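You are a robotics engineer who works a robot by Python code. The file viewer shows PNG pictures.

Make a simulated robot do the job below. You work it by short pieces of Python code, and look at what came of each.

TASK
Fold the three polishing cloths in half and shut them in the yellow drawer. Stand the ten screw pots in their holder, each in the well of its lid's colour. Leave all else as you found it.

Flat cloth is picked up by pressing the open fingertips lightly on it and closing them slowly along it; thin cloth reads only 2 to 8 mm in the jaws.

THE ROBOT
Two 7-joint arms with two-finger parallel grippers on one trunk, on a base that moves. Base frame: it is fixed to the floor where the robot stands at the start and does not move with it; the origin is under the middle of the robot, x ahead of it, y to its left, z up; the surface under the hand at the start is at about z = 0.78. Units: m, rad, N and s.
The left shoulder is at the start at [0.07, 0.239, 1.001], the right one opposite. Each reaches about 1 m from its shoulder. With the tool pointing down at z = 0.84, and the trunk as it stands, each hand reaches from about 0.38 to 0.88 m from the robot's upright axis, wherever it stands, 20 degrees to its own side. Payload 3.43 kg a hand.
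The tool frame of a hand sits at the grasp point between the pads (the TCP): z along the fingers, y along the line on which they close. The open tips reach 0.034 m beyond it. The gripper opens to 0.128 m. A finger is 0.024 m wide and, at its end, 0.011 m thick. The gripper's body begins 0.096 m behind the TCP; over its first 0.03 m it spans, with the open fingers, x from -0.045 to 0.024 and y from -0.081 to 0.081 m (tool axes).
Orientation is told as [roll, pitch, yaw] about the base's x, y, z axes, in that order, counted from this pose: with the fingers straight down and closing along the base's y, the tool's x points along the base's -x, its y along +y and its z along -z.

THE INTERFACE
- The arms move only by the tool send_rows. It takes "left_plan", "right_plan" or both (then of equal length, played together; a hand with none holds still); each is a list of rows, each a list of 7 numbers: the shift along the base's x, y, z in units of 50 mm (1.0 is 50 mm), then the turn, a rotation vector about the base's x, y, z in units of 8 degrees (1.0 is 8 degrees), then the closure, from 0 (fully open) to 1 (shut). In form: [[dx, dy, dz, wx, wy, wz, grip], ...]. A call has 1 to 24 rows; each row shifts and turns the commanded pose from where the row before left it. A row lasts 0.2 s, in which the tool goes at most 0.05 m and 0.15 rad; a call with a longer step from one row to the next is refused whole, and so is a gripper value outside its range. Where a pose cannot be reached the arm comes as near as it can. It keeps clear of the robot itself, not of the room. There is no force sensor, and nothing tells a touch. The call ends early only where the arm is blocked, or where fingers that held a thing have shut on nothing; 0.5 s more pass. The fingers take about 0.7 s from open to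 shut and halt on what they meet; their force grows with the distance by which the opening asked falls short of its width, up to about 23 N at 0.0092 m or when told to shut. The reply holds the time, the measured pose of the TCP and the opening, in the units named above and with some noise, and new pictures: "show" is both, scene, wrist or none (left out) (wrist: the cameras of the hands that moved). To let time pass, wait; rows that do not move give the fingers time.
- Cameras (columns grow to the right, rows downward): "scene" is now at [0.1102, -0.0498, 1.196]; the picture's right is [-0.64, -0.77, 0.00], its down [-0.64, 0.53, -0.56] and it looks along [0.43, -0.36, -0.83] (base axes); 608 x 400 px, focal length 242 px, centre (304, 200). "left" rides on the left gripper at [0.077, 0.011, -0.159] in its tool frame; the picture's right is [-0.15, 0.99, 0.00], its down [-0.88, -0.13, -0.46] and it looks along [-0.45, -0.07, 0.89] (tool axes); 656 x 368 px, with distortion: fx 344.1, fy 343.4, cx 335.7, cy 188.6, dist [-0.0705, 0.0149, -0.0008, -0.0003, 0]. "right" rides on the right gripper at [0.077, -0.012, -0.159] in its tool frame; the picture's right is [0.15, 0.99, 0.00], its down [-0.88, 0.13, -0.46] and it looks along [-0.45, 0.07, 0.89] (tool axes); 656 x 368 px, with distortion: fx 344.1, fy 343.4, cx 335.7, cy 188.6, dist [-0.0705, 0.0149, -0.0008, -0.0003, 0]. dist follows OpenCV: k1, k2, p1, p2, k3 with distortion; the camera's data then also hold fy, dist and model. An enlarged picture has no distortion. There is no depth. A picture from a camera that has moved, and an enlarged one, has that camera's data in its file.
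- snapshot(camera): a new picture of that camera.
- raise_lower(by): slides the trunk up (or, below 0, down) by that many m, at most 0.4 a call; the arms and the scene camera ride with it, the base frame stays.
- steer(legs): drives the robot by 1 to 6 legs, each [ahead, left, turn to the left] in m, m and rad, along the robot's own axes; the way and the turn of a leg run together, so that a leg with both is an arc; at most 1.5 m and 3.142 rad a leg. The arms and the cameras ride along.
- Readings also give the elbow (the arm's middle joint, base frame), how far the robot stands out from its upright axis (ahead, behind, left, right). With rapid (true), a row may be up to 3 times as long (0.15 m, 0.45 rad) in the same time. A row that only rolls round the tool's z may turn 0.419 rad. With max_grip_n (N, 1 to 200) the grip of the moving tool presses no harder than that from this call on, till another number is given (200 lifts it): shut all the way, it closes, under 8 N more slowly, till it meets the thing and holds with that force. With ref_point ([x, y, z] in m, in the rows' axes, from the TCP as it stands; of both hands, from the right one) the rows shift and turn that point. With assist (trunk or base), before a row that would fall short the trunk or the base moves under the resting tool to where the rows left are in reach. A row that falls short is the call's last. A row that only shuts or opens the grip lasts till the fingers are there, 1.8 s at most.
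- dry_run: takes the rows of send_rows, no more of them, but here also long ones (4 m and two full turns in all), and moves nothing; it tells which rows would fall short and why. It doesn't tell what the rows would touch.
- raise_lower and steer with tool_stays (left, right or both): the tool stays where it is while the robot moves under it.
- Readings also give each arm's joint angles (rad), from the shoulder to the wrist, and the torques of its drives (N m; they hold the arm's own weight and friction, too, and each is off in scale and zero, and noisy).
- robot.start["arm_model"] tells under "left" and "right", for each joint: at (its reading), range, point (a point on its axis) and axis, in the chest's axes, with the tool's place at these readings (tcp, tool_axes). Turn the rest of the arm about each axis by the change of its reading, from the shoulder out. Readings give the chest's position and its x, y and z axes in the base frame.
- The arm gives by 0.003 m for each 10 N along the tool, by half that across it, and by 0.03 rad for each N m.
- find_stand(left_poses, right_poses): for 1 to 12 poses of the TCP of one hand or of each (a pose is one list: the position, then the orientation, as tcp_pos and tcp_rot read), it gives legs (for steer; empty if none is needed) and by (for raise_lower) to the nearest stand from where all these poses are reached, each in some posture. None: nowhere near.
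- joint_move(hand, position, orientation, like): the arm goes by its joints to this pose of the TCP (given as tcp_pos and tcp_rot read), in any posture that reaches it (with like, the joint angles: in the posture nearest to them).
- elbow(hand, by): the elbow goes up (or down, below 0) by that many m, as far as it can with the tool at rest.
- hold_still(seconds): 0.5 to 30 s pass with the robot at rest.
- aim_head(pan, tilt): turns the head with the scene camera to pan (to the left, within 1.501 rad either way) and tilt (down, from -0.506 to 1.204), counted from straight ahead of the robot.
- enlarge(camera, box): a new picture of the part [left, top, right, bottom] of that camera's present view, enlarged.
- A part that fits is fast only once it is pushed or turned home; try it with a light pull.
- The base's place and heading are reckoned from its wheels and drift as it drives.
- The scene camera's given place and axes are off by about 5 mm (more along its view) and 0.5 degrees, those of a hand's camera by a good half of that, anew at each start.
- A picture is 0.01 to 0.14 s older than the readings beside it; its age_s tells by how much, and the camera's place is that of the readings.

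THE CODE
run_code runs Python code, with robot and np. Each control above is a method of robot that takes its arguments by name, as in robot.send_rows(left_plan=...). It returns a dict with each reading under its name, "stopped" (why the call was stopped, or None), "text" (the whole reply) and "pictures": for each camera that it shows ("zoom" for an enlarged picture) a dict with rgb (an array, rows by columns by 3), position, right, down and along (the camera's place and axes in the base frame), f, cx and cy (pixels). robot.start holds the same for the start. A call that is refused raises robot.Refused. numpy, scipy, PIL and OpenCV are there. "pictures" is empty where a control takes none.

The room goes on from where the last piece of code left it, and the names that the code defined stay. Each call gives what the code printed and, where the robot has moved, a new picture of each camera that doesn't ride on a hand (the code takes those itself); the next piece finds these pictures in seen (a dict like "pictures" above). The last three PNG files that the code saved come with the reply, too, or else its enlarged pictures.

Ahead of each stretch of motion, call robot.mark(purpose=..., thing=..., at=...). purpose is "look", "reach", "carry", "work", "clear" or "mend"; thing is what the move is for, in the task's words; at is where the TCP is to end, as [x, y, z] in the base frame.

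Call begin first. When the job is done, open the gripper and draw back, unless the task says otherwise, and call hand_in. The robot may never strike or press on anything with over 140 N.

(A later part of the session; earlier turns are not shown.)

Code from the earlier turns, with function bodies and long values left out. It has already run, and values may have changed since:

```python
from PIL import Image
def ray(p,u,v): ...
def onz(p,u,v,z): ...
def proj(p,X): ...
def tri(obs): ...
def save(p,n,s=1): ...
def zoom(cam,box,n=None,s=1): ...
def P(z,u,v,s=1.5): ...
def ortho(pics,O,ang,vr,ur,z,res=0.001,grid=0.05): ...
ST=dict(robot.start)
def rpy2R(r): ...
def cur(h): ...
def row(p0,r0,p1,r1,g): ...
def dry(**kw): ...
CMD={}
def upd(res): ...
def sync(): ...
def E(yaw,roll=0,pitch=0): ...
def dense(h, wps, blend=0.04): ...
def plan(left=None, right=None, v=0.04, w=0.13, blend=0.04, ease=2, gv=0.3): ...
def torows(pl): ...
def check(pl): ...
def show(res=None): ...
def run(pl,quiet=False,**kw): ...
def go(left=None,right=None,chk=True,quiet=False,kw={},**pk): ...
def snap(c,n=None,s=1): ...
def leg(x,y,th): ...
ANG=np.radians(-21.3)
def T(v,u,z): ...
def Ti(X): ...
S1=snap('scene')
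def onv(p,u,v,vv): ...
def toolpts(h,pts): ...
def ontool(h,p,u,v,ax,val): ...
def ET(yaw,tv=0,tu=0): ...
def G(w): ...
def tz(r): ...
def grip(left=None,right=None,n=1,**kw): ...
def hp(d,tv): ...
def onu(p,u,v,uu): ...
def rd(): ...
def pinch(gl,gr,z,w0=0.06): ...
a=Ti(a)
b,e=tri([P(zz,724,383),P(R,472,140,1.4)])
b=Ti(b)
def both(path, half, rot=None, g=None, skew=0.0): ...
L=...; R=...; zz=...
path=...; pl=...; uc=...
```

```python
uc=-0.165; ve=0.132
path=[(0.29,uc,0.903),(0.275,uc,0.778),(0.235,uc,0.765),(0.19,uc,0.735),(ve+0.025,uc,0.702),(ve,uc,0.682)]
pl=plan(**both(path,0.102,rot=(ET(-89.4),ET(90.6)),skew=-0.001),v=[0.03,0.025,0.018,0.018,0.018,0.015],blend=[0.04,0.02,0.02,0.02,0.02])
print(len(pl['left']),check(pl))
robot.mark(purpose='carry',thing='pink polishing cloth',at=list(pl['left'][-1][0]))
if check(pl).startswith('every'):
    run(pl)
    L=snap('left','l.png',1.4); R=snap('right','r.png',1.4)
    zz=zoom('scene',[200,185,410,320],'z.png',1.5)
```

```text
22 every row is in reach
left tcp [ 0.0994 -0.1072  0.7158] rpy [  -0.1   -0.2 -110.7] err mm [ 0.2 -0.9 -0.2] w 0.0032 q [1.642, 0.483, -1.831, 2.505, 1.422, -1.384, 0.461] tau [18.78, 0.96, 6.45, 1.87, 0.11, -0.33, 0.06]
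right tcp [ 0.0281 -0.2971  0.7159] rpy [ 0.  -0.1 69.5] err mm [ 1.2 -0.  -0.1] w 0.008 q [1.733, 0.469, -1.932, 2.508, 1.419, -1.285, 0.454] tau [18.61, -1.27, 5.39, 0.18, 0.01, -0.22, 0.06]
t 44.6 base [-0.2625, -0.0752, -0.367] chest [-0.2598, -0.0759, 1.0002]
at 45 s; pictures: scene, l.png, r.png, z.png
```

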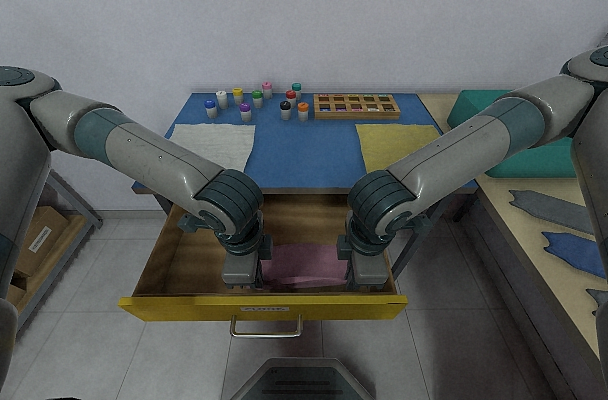

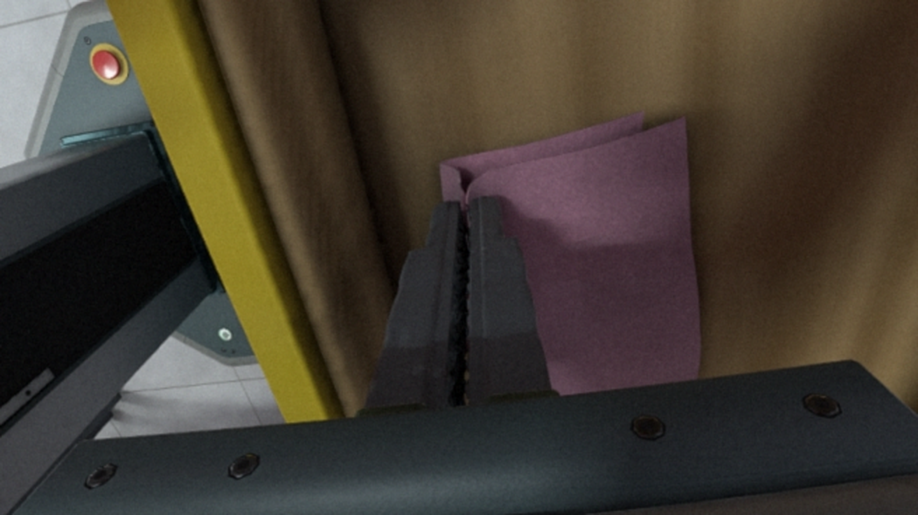

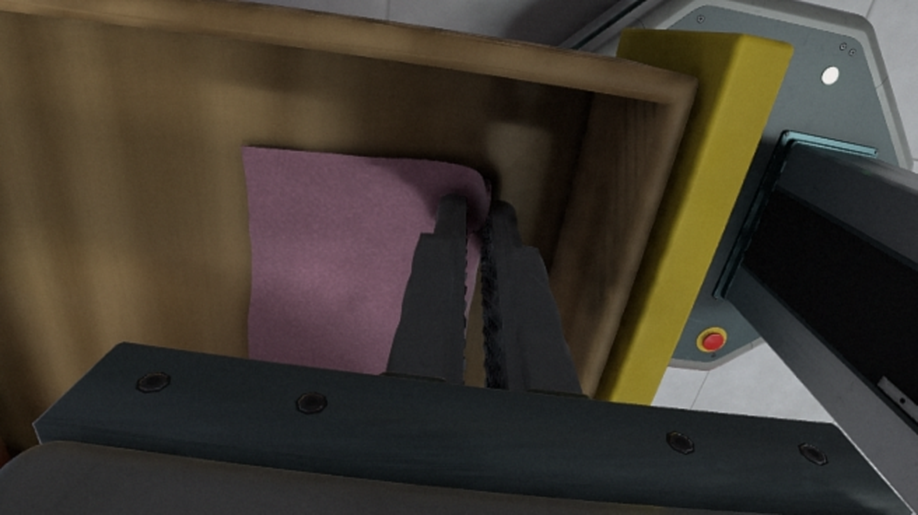

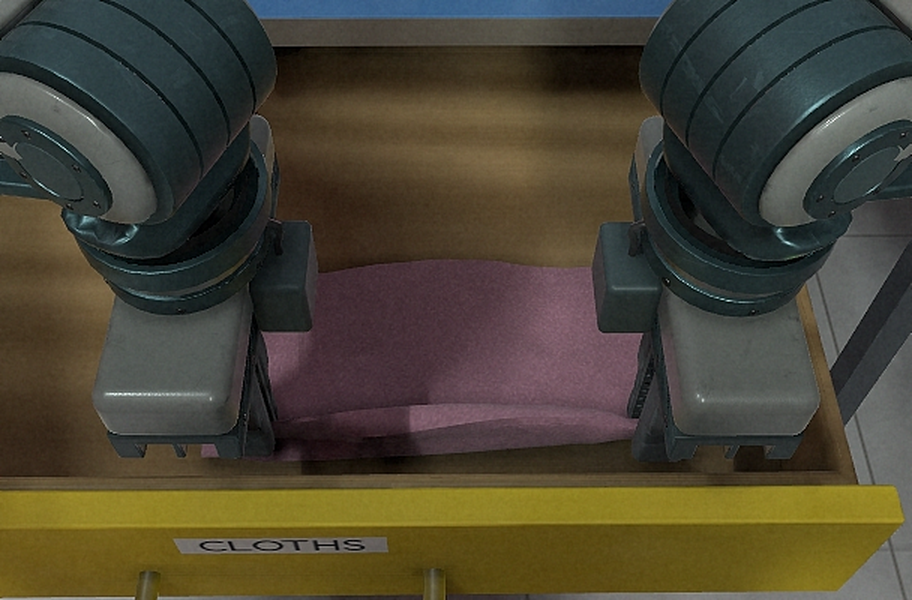

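```python
robot.mark(purpose='clear',thing='pink polishing cloth',at=list(CMD['left'][0]+T(0.01,0,0.05)))
grip(left=G(0.03),right=G(0.03))
wl=(0.468,0.215); wr=(0.468,0.013)
up=both([(0.137,-0.165,0.715),(0.19,-0.14,0.80),(0.30,-0.03,0.86)],0.102)
up['left'].append((T(*wl,0.875),ET(-90),G(0.06))); up['right'].append((T(*wr,0.875),ET(90),G(0.06)))
pl=plan(**up,v=[0.02,0.04,0.045,0.04],blend=[0.02,0.05,0.08])
print(len(pl['left']),check(pl))
robot.mark(purpose='reach',thing='white polishing cloth',at=list(T(*wl,0.815)))
if check(pl).startswith('every'):
    run(pl)
    L=snap('left','l.png',1.4); R=snap('right','r.png',1.4)
    zz=zoom('scene',[230,210,400,320],'z.png',1.5)
```

```text
15 every row is in reach
left tcp [0.5142 0.031  0.8735] rpy [  -0.3   -0.3 -111.4] err mm [ 0.1  0.7 -1.5] w 0.0602 q [1.824, 0.799, -1.693, 1.356, 1.731, -1.665, -1.025] tau [24.56, -1.73, 8.74, -0.54, -0.18, -0.04, 0.1]
right tcp [ 0.4425 -0.1577  0.8744] rpy [ 0.4  0.2 68.6] err mm [ 1.7  0.2 -0.6] w 0.06 q [1.806, -0.319, -1.735, 0.609, 1.894, -1.623, -0.646] tau [27.56, 2.0, 3.86, -3.91, -0.21, 0.14, 0.01]
t 48.8 base [-0.2625, -0.0752, -0.367] chest [-0.2584, -0.0743, 1.0]
at 49 s; pictures: scene, l.png, r.png, z.png
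```

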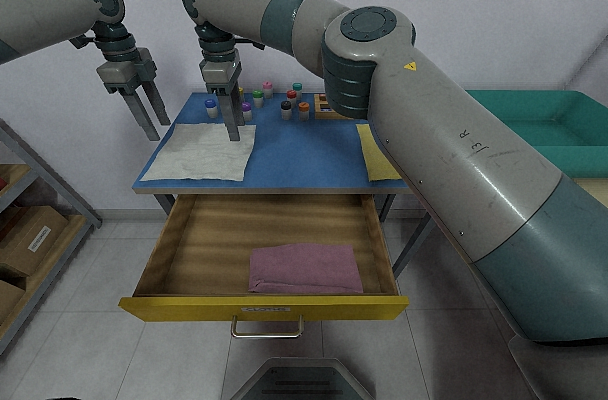

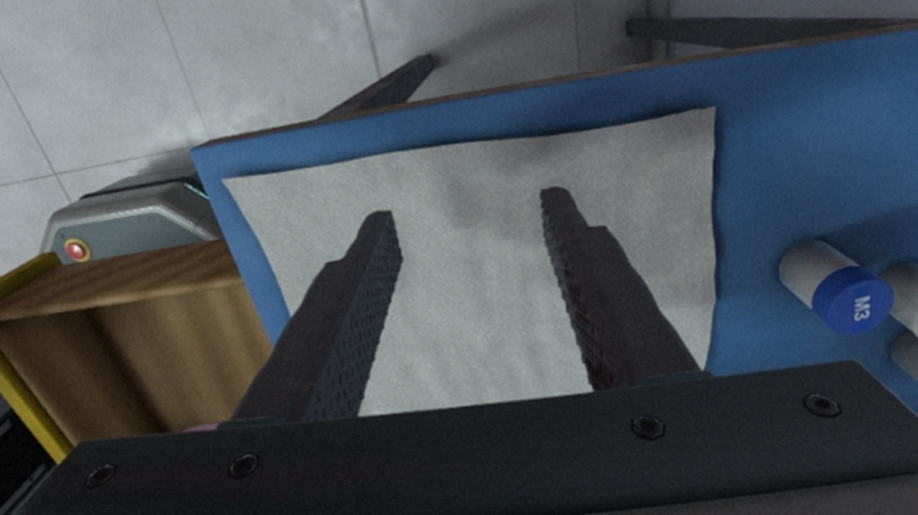

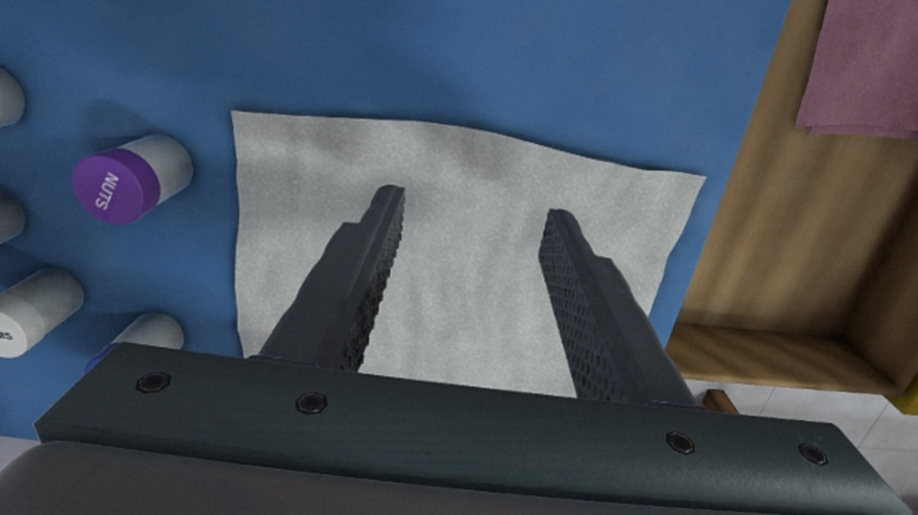

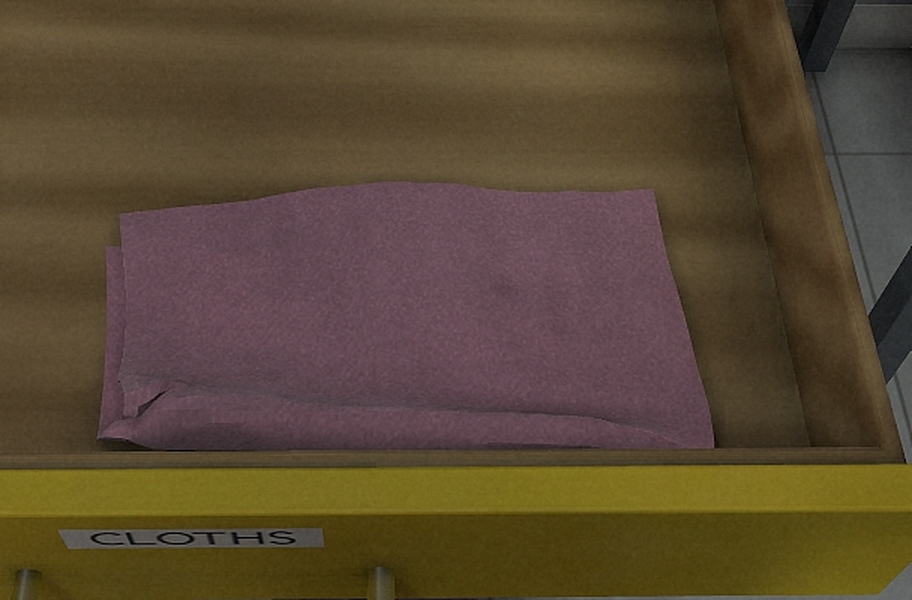

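```python
o=ortho([zz],(0,0),ANG,(0.08,0.30),(-0.35,0.02),0.674,res=0.0004,grid=0.05)
Image.fromarray(o).save('o.png')
z1=zoom('scene',[240,262,300,300],'z.png',1.5)
z2=zoom('right',[540,0,656,115],'z2.png',1.5)
print('white L',Ti(onz(*P(L,222,178,1.4),0.786)),Ti(onz(*P(L,715,106,1.4),0.786)),Ti(onz(*P(L,465,143,1.4),0.784)))
print('white R',Ti(onz(*P(R,707,176,1.4),0.786)),Ti(onz(*P(R,232,110,1.4),0.786)),Ti(onz(*P(R,480,132,1.4),0.784)))
```

```text
white L [0.3345 0.2384 0.786 ] [0.5942 0.2373 0.786 ] [0.4668 0.236  0.784 ]
white R [ 0.3436 -0.0085  0.786 ] [ 0.5937 -0.0073  0.786 ] [ 0.4681 -0.0128  0.784 ]
at 49 s; pictures: o.png, z.png, z2.png
```

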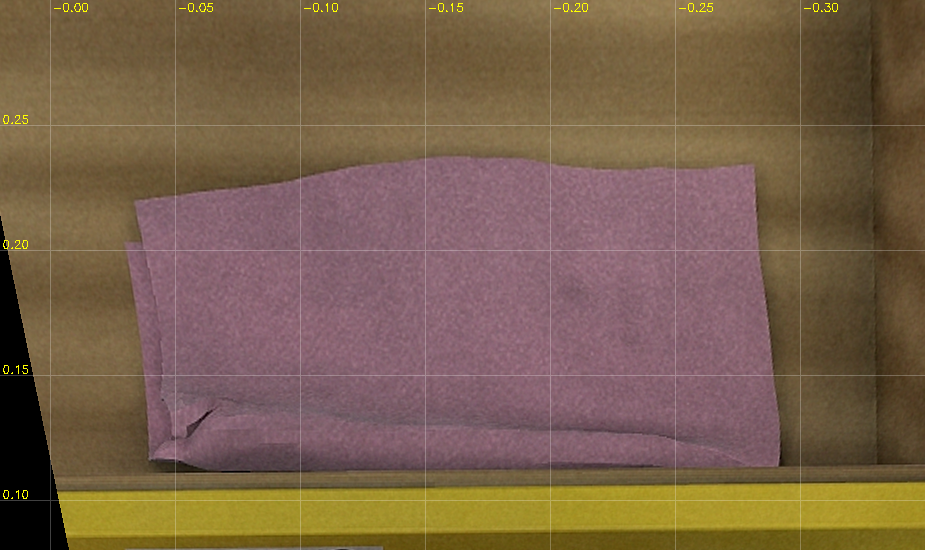

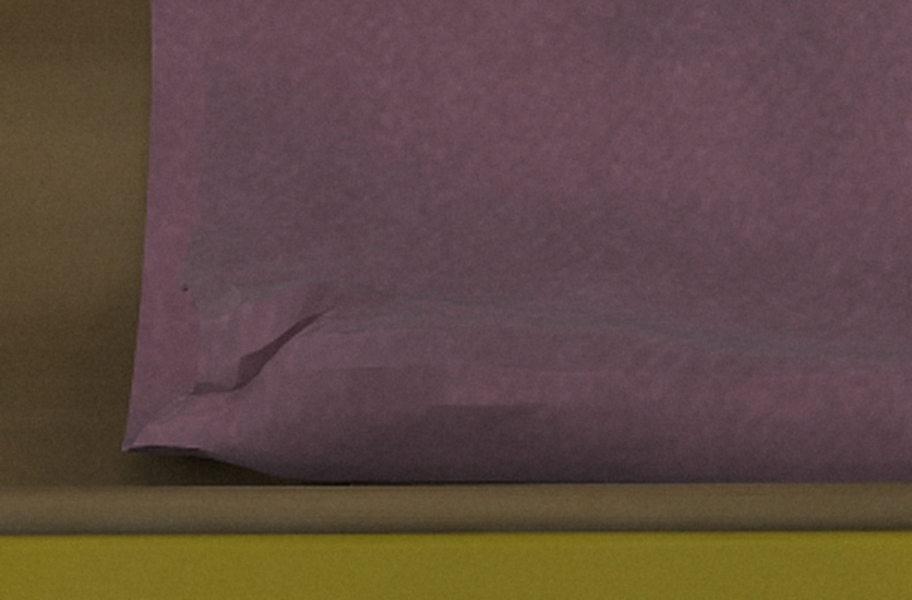

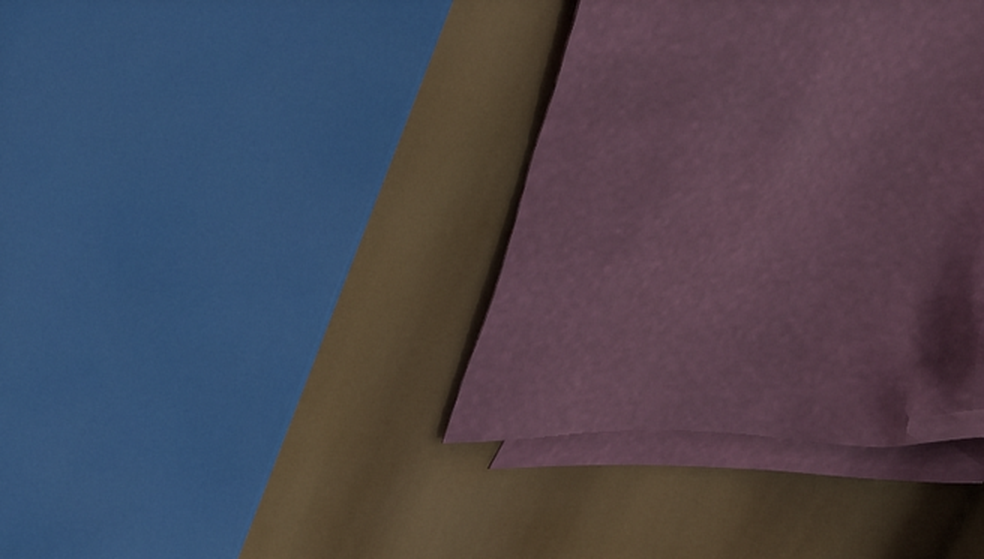

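```python
gl=(0.457,0.212); gr=(0.4605,0.011)
robot.mark(purpose='reach',thing='white polishing cloth',at=list(T(*gl,0.813)))
go(left=[(T(*gl,0.825),ET(-89),G(0.054)),(T(*gl,0.813),)],right=[(T(*gr,0.825),ET(91),G(0.054)),(T(*gr,0.813),)],v=[0.025,0.008],blend=0,quiet=True); rd()
```

```text
z cmd 0.8130 0.8130 err [array([-0. ,  0.4,  2.2]), array([1.1, 0.9, 2.2])] [19.37, -2.6, 6.85, 0.01] [22.89, 0.58, 2.65, -2.5] 0.0532 0.054
at 50 s; pictures: scene
```

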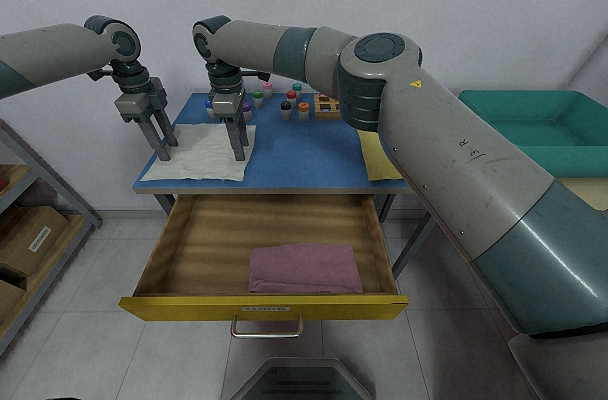

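```python
robot.mark(purpose='work',thing='white polishing cloth',at=list(T(*gl,0.813)))
def pinch(gl,gr,z,w0=0.054):
    ws=list(np.linspace(w0,0.012,5)[1:])+[0.0]
    pl={h:[(T(*g,z),CMD[h][1],G(w)) for w in ws] for h,g in(('left',gl),('right',gr))}
    return run(pl,quiet=True)
res=pinch(gl,gr,0.8133); rd(); print(ST['time_s'])
L=snap('left'); R=snap('right'); z0=zoom('scene',[130,105,270,195],'z0.png',1.5)
if min(ST['left_grip_width'],ST['right_grip_width'])>0.002:
    robot.mark(purpose='work',thing='white polishing cloth',at=list(T(gl[0],gl[1],0.94)))
    go(left=[(T(gl[0]-0.002,gl[1]+0.001,0.94),)],right=[(T(gr[0]-0.002,gr[1]-0.001,0.94),)],v=0.02,quiet=True); rd()
    L2=snap('left'); R2=snap('right')
    Image.fromarray(np.vstack([np.hstack([L['rgb'],R['rgb']]),np.hstack([L2['rgb'],R2['rgb']])])).save('lr.png')
    zz=zoom('scene',[110,85,260,185],'z.png',1.5)
```

```text
z cmd 0.8133 0.8133 err [array([-0.4,  0. ,  2. ]), array([1.5, 1. , 2.1])] [19.77, -0.8, 6.81, -0.17] [23.29, 0.84, 3.11, -1.71] 0.002 0.0076
52.8
at 53 s; pictures: scene, z0.png
```

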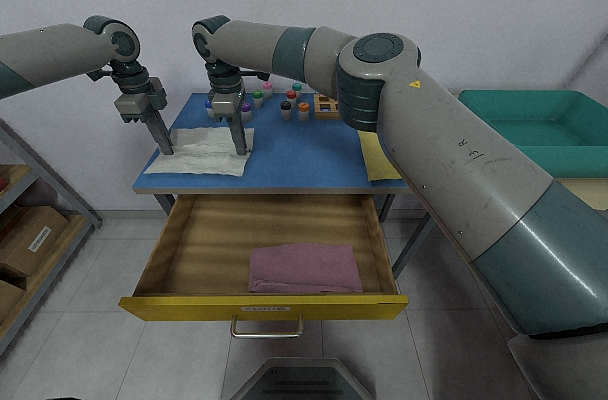

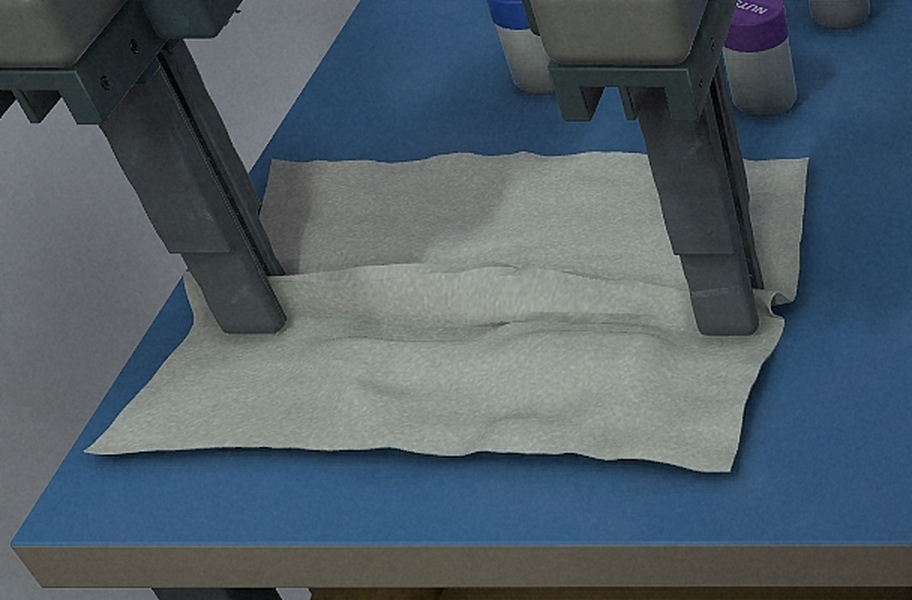

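```python
robot.mark(purpose='work',thing='white polishing cloth',at=list(T(gl[0],gl[1],0.94)))
go(left=[(T(gl[0]-0.001,gl[1]+0.001,0.94),)],right=[(T(gr[0]-0.001,gr[1]-0.001,0.94),)],v=0.02,quiet=True); rd()
L2=snap('left'); R2=snap('right')
Image.fromarray(np.vstack([np.hstack([L['rgb'],R['rgb']]),np.hstack([L2['rgb'],R2['rgb']])])).save('lr.png')
zz=zoom('scene',[110,85,260,185],'z.png',1.5)
```

```text
z cmd 0.9400 0.9400 err [array([-0.4, -0.4, -1. ]), array([ 0.8, -0.2, -0.9])] [23.08, -1.96, 8.33, -1.26] [26.73, 5.54, 2.48, -3.41] 0.002 0.0022
at 56 s; pictures: scene, lr.png, z.png
```

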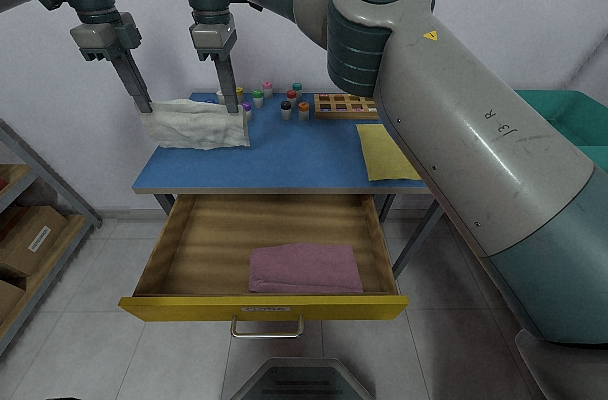

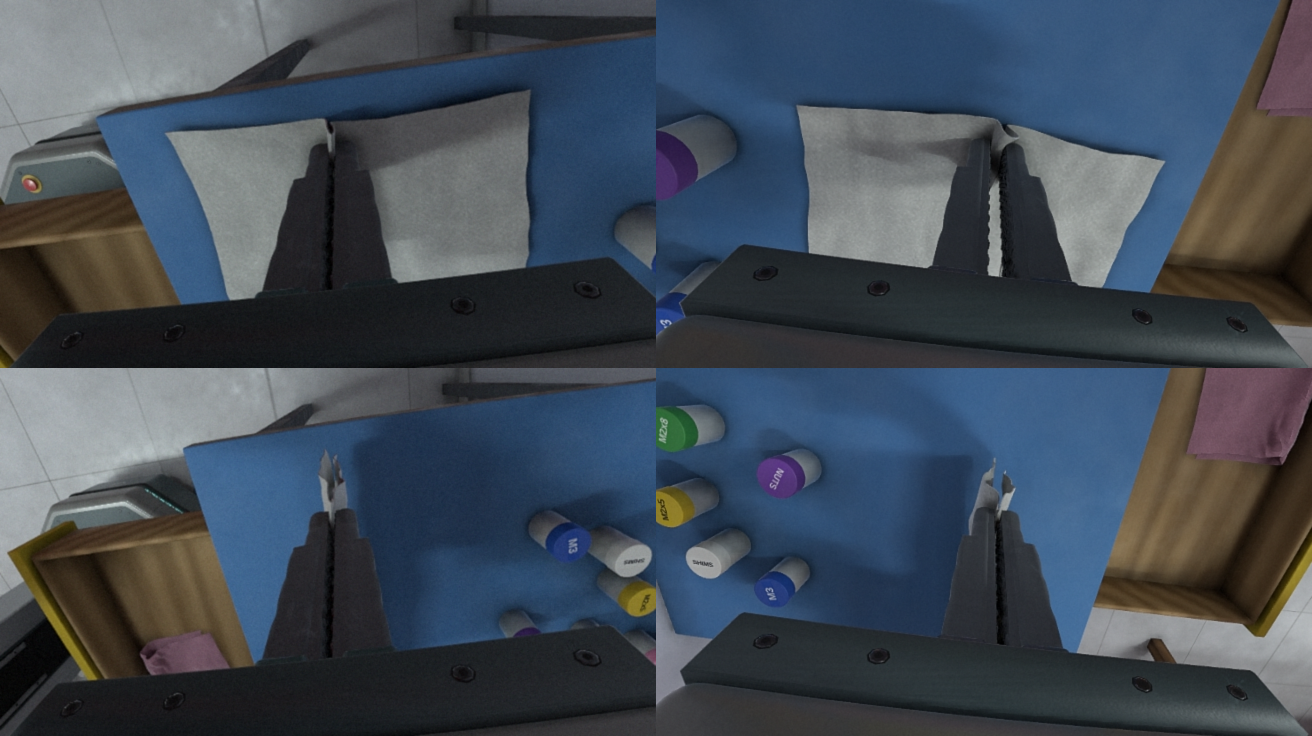

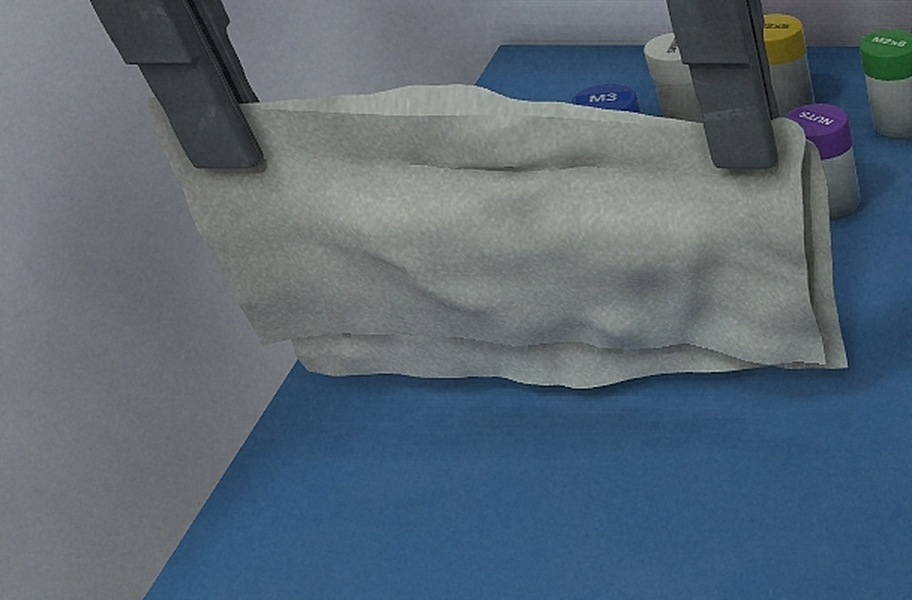

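```python
print('near',[onv(*P(zz,u,v),0.453) for u,v in[(262,345),(600,348),(824,364)]])
print('far',[onv(*P(zz,u,v),0.463) for u,v in[(305,370),(580,388),(847,368)]])
print('ridge',[onv(*P(zz,u,v),0.458) for u,v in[(150,97),(780,117)]])
for uc,v0 in ((0.008,0.15),(0.008,0.17)):
    path=[(0.27,0.03,0.912),(v0+0.01,uc,0.86),(v0,uc,0.785),(0.20,uc,0.765),(0.24,uc,0.73),(0.268,uc,0.698),(0.286,uc,0.681)]
    pl=plan(**both(path,0.1015,rot=(ET(-89.4),ET(90.6)),skew=-0.001),v=[0.03,0.028,0.02,0.018,0.018,0.018,0.015],blend=[0.06,0.04,0.015,0.02,0.02,0.02])
    print(uc,v0,len(pl['left']),check(pl))
```

```text
near [array([0.453 , 0.2411, 0.8202]), array([0.453 , 0.0918, 0.8194]), array([ 0.453 , -0.0058,  0.8114])]
far [array([0.463 , 0.2353, 0.7994]), array([0.463 , 0.1124, 0.79  ]), array([ 0.463 , -0.013 ,  0.8019])]
ridge [array([0.458 , 0.2343, 0.9313]), array([ 0.458 , -0.0079,  0.9243])]
0.008 0.15 26 every row is in reach
0.008 0.17 24 every row is in reach
at 56 s; pictures: scene
```

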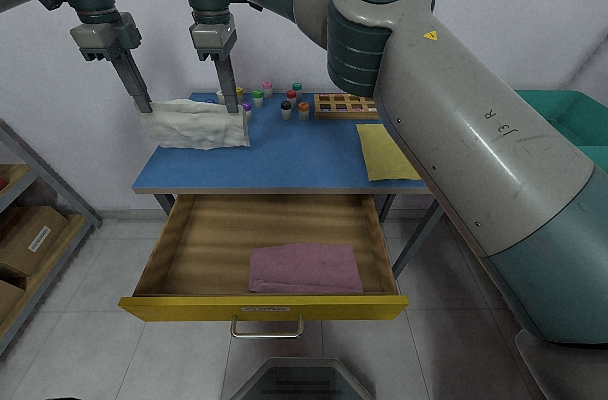

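```python
uc=0.008; v0=0.16
rot=(ET(-89.4),ET(90.6))
robot.mark(purpose='carry',thing='white polishing cloth',at=list(T(0.286,uc+0.1015,0.715)))
go(**both([(0.27,0.02,0.912),(v0+0.005,uc,0.86),(v0,uc,0.795)],0.1015,rot=rot,skew=-0.001),v=[0.032,0.028,0.02],blend=[0.06,0.04],ease=3,quiet=True); rd()
z0=zoom('scene',[130,180,340,320],'z0.png',1.5)
go(**both([(v0+0.003,uc,0.78),(0.20,uc,0.762),(0.24,uc,0.728),(0.268,uc,0.697),(0.286,uc,0.680)],0.1015,rot=rot,skew=-0.001),v=[0.018,0.018,0.018,0.018,0.015],blend=0.02,quiet=True); rd()
L2=snap('left'); R2=snap('right')
Image.fromarray(np.hstack([L2['rgb'],R2['rgb']])).save('lr.png')
zz=zoom('scene',[130,180,340,320],'z.png',1.5)
```

```text
z cmd 0.8290 0.8290 err [array([ 0.1, -0.3, -1. ]), array([-0.5, -0.8, -0.3])] [13.79, -2.51, 6.07, -0.83] [20.1, 2.47, 4.94, -2.21] 0.002 0.0022
z cmd 0.7140 0.7140 err [array([-0.3, -1.1, -0.5]), array([-0.5, -1. , -0.7])] [18.46, 0.99, 7.81, -0.02] [23.93, 1.65, 5.38, -1.73] 0.002 0.0022
at 63 s; pictures: scene, z0.png, lr.png, z.png
```

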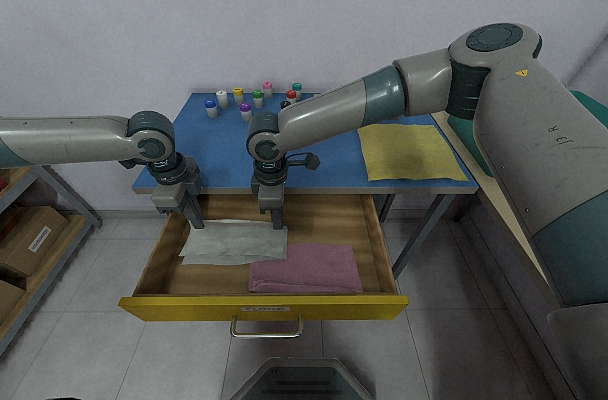

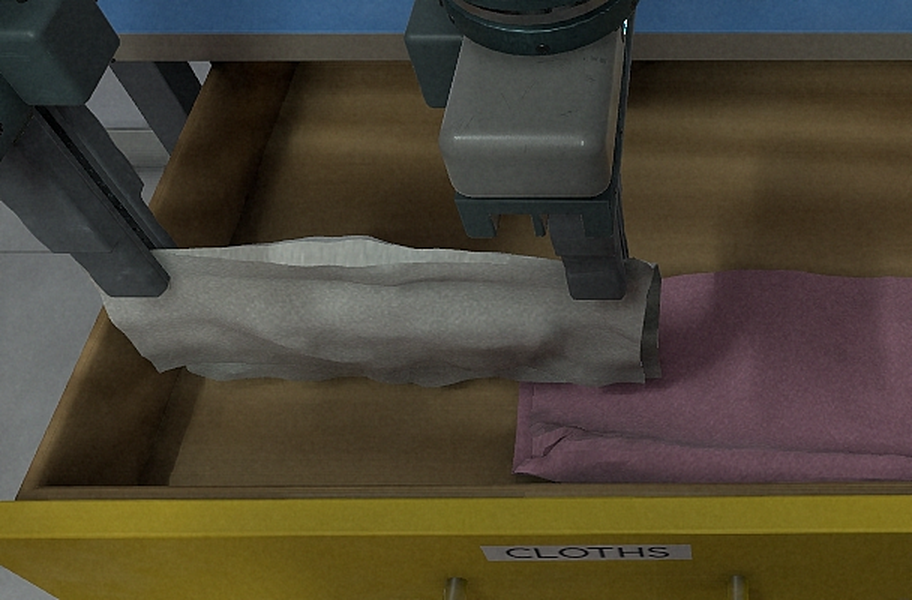

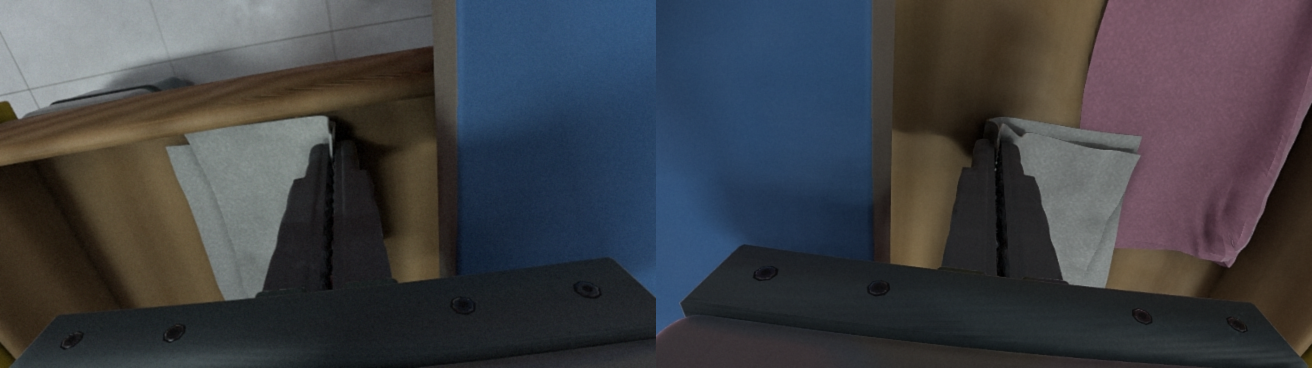

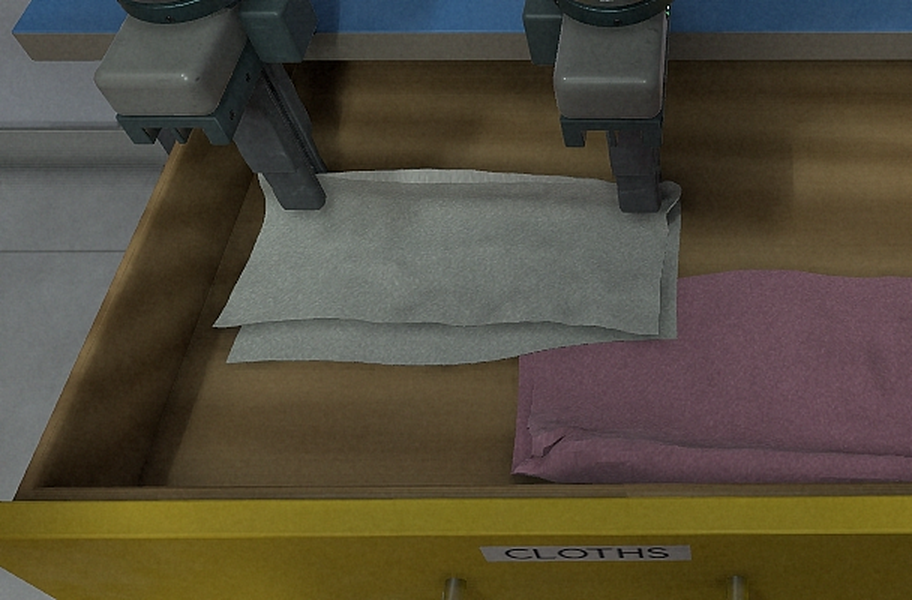

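```python
print('bin top corner',onv(S1,499,137,0.365), 'far',onu(S1,462,91,-0.62))
robot.mark(purpose='clear',thing='white polishing cloth',at=list(CMD['left'][0]+T(0,0,0.1)))
grip(left=G(0.03),right=G(0.03))
yl=(0.472,-0.346); yr=(0.474,-0.547)
up=both([(0.287,uc,0.72),(0.285,uc-0.02,0.84),(0.40,-0.30,0.865)],0.1015)
up['left'].append((T(*yl,0.875),ET(-90),G(0.054))); up['right'].append((T(*yr,0.875),ET(90),G(0.054)))
pl=plan(**up,v=[0.02,0.04,0.047,0.04],blend=[0.02,0.04,0.08])
print(len(pl['left']),check(pl))
robot.mark(purpose='reach',thing='yellow polishing cloth',at=list(T(*yl,0.815)))
if check(pl).startswith('every'):
    run(pl)
    L=snap('left','l.png',1.4); R=snap('right','r.png',1.4)
    zz=zoom('scene',[160,195,380,320],'z.png',1.5)
```

```text
bin top corner [ 0.365  -0.5836  0.901 ] far [ 0.6193 -0.62    0.8842]
17 every row is in reach
left tcp [ 0.314  -0.4939  0.8737] rpy [  -0.2    0.  -111.2] err mm [-0.1 -0.1 -1.3] w 0.054 q [1.777, -0.349, -1.649, 0.557, 1.799, -1.653, -0.667] tau [27.31, 4.56, 5.18, -0.57, -0.11, -0.01, 0.13]
right tcp [ 0.2442 -0.6832  0.8744] rpy [ 0.   0.1 68.8] err mm [ 1.3 -1.4 -0.6] w 0.0542 q [1.895, 0.792, -1.822, 1.335, 1.787, -1.606, -1.049] tau [24.41, -5.2, 7.68, -2.22, -0.14, -0.03, 0.11]
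t 69.1 base [-0.2625, -0.0752, -0.367] chest [-0.2598, -0.0785, 0.9998]
at 69 s; pictures: scene, l.png, r.png, z.png
```

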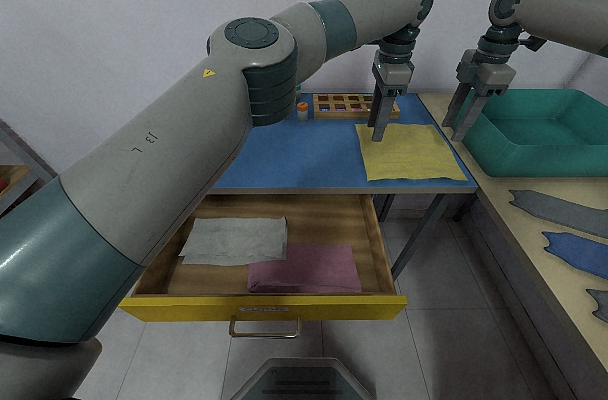

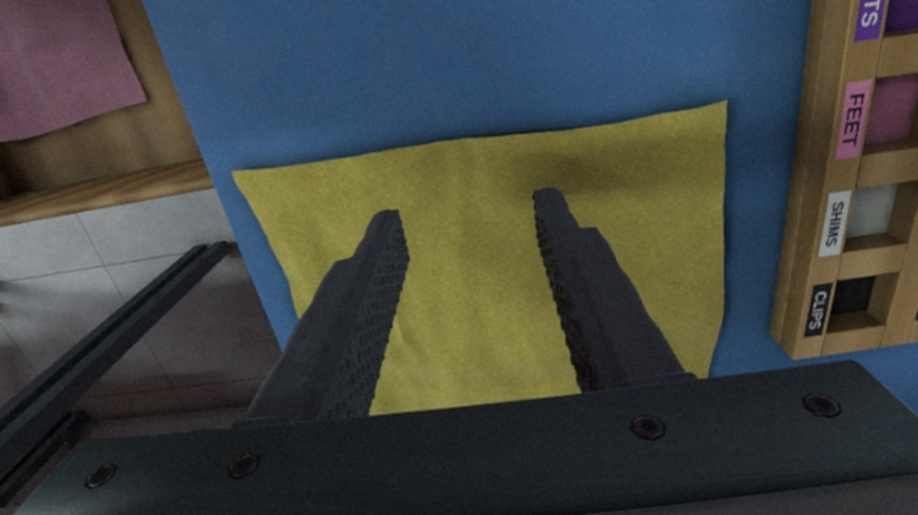

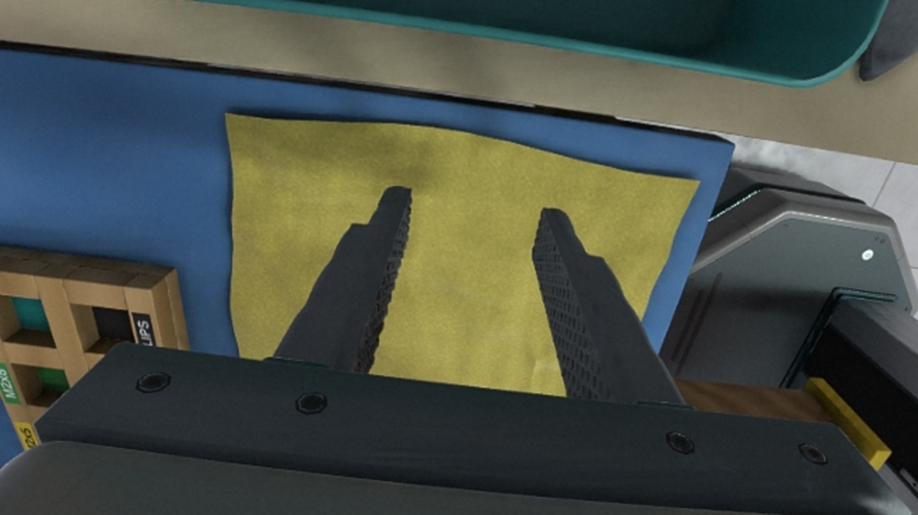

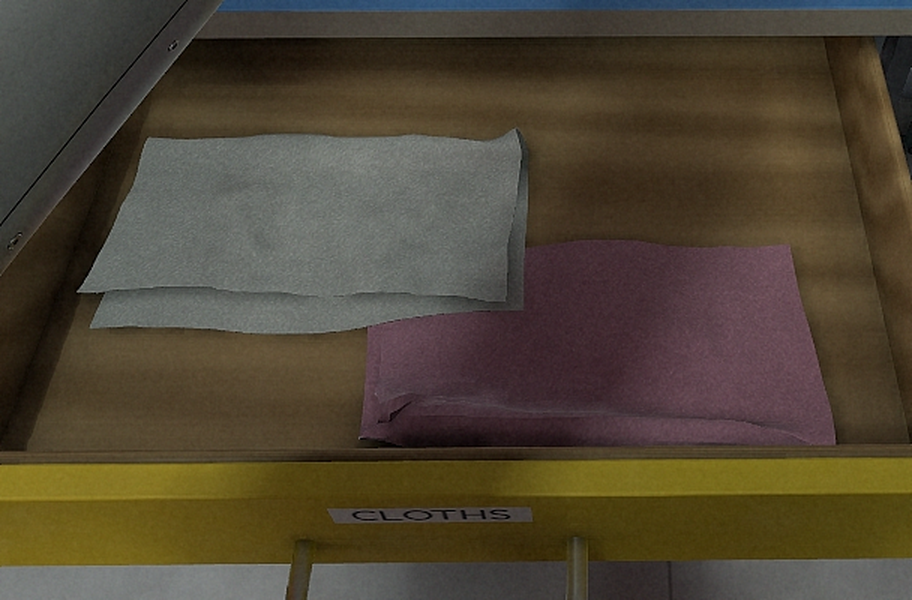

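```python
a=[Ti(onz(*P(L,232,171,1.4),0.786)),Ti(onz(*P(L,728,99,1.4),0.786)),Ti(onz(*P(L,465,138,1.4),0.784))]
b=[Ti(onz(*P(R,700,180,1.4),0.786)),Ti(onz(*P(R,225,112,1.4),0.786)),Ti(onz(*P(R,480,135,1.4),0.784))]
print(a,b)
gl=((a[0][0]+a[1][0])/2-0.003,a[2][1]-0.024); gr=((b[0][0]+b[1][0])/2-0.004,b[2][1]+0.025); print(gl,gr)
robot.mark(purpose='reach',thing='yellow polishing cloth',at=list(T(*gl,0.813)))
go(left=[(T(*gl,0.825),ET(-89.5),G(0.054)),(T(*gl,0.813),)],right=[(T(*gr,0.825),ET(90.5),G(0.054)),(T(*gr,0.813),)],v=[0.025,0.008],blend=0,quiet=True); rd()
if all(0.0008<cur(h)[0][2]-CMD[h][0][2]<0.0045 for h in('left','right')):
    robot.mark(purpose='work',thing='yellow polishing cloth',at=list(T(*gl,0.813)))
    res=pinch(gl,gr,0.8133); rd()
    L=snap('left'); R=snap('right'); z0=zoom('scene',[340,105,480,195],'z0.png',1.5)
    Image.fromarray(np.hstack([L['rgb'],R['rgb']])).save('lr.png')
```

```text
[array([ 0.3455, -0.3206,  0.786 ]), array([ 0.605, -0.321,  0.786]), array([ 0.4713, -0.3228,  0.784 ])] [array([ 0.3538, -0.5677,  0.786 ]), array([ 0.6044, -0.5667,  0.786 ]), array([ 0.4746, -0.5727,  0.784 ])]
(np.float64(0.47227612233294475), np.float64(-0.3467854345437982)) (np.float64(0.4751100806228734), np.float64(-0.5476840511137349))
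z cmd 0.8130 0.8130 err [array([-0.2, -0.1,  2.3]), array([ 0.8, -0.3,  2.4])] [23.44, 3.33, 4.12, -1.29] [21.52, -4.74, 6.97, -2.28] 0.054 0.0542
z cmd 0.8133 0.8133 err [array([-1.1,  0.2,  1.9]), array([ 0.9, -0.1,  2.1])] [23.44, 2.84, 3.87, -0.89] [21.62, -3.88, 5.58, -2.85] 0.0036 0.009
at 77 s; pictures: scene, z0.png, lr.png
```

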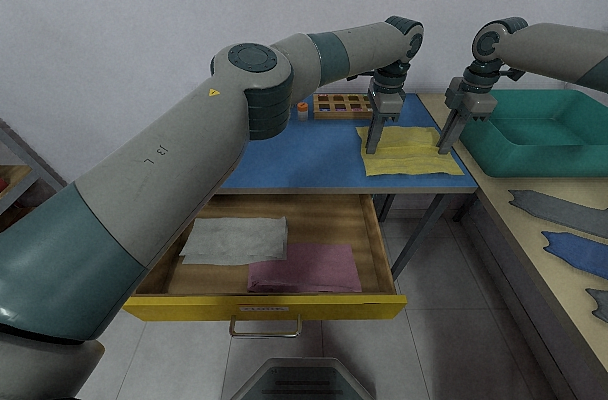

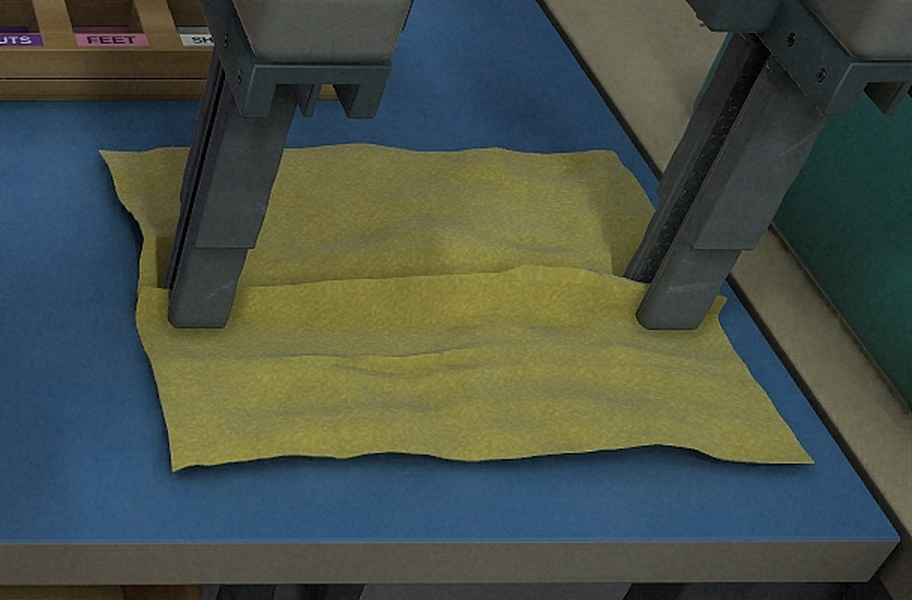

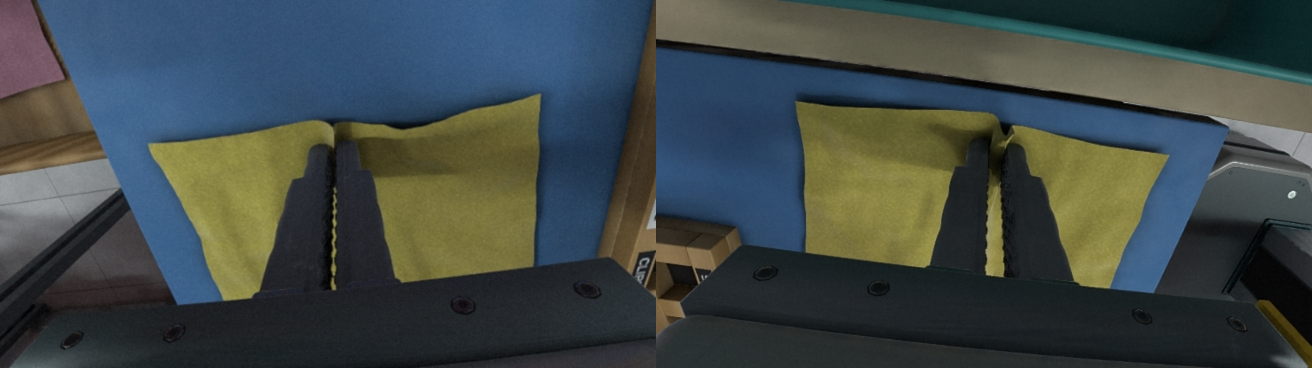

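```python
robot.mark(purpose='work',thing='yellow polishing cloth',at=list(T(gl[0],gl[1],0.945)))
go(left=[(T(gl[0]-0.001,gl[1]+0.001,0.945),)],right=[(T(gr[0]-0.001,gr[1]-0.001,0.945),)],v=0.02,quiet=True); rd()
z0=zoom('scene',[345,80,495,180],'z0.png',1.5)
uc=-0.188; v0=0.165
if min(ST['left_grip_width'],ST['right_grip_width'])>0.0015:
    robot.mark(purpose='carry',thing='yellow polishing cloth',at=list(T(0.288,uc+0.1015,0.717)))
    go(**both([(0.27,-0.22,0.912),(v0+0.012,uc,0.86),(v0,uc,0.802)],0.1015,rot=rot,skew=-0.001),v=[0.034,0.028,0.02],blend=[0.06,0.04],ease=3,quiet=True); rd()
    L2=snap('left'); R2=snap('right')
    Image.fromarray(np.hstack([L2['rgb'],R2['rgb']])).save('lr.png')
    zz=zoom('scene',[220,180,430,320],'z.png',1.5)
```

```text
DRY: left hand would fall short: row 8 (row 8: joint 2 at its end (1 is at the shoulder); short by 0.01 m and 0.0 rad; the last pose is in reach with the trunk moved by 0.05 m; with assist the robot looks for a place from which the rows are in reach)
Traceback (most recent call last):
  File "code35", line 3, in <module>
    go(left=[(T(gl[0]-0.001,gl[1]+0.001,0.945),)],right=[(T(gr[0]-0.001,gr[1]-0.001,0.945),)],v=0.02,quiet=True); rd()
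    ~~^^^^^^^^^^^^^^^^^^^^^^^^^^^^^^^^^^^^^^^^^^^^^^^^^^^^^^^^^^^^^^^^^^^^^^^^^^^^^^^^^^^^^^^^^^^^^^^^^^^^^^^^^^
  File "code7", line 89, in go
    print('DRY:',t); raise RuntimeError('out of reach')
                     ^^^^^^^^^^^^^^^^^^^^^^^^^^^^^^^^^^
RuntimeError: out of reach
at 77 s; pictures: scene
```

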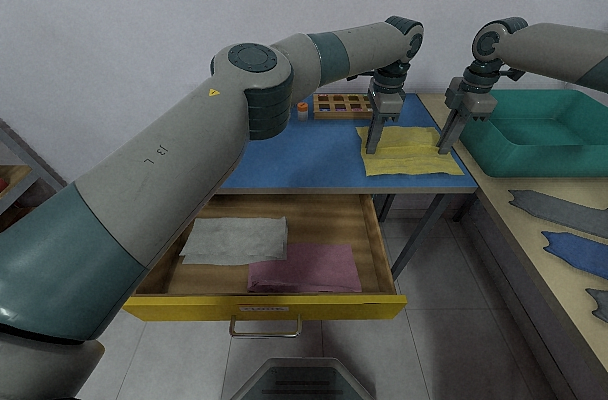

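```python
ucy=(gl[1]+gr[1])/2; vy=(gl[0]+gr[0])/2
uc=-0.188; v0=0.165
robot.mark(purpose='work',thing='yellow polishing cloth',at=list(T(vy-0.02,ucy+0.12,0.945)))
go(**both([(vy,ucy,0.875),(vy-0.02,ucy+0.02,0.912)],0.1013,skew=-0.0014),v=0.02,blend=0.02,quiet=True); rd()
z0=zoom('scene',[345,80,495,180],'z0.png',1.5)
if min(ST['left_grip_width'],ST['right_grip_width'])>0.0015:
    robot.mark(purpose='carry',thing='yellow polishing cloth',at=list(T(0.288,uc+0.1015,0.717)))
    go(**both([(0.27,-0.22,0.912),(v0+0.012,uc,0.86),(v0,uc,0.802)],0.1015,rot=rot,skew=-0.001),v=[0.034,0.028,0.02],blend=[0.06,0.04],ease=3,quiet=True); rd()
    L2=snap('left'); R2=snap('right')
    Image.fromarray(np.hstack([L2['rgb'],R2['rgb']])).save('lr.png')
    zz=zoom('scene',[220,180,430,320],'z.png',1.5)
```

```text
z cmd 0.9460 0.9460 err [array([-0.3, -0. , -0.6]), array([ 1.3, -0.9, -0.3])] [26.14, 5.77, 5.34, -2.24] [23.62, -6.09, 7.67, -2.77] 0.002 0.0088
z cmd 0.8360 0.8360 err [array([-1.3,  1.9, -0.9]), array([-0.1,  0.6,  0.1])] [19.02, 0.73, 6.48, -0.63] [18.08, -2.49, 4.57, -1.98] 0.002 0.0088
at 84 s; pictures: scene, z0.png, lr.png, z.png
```

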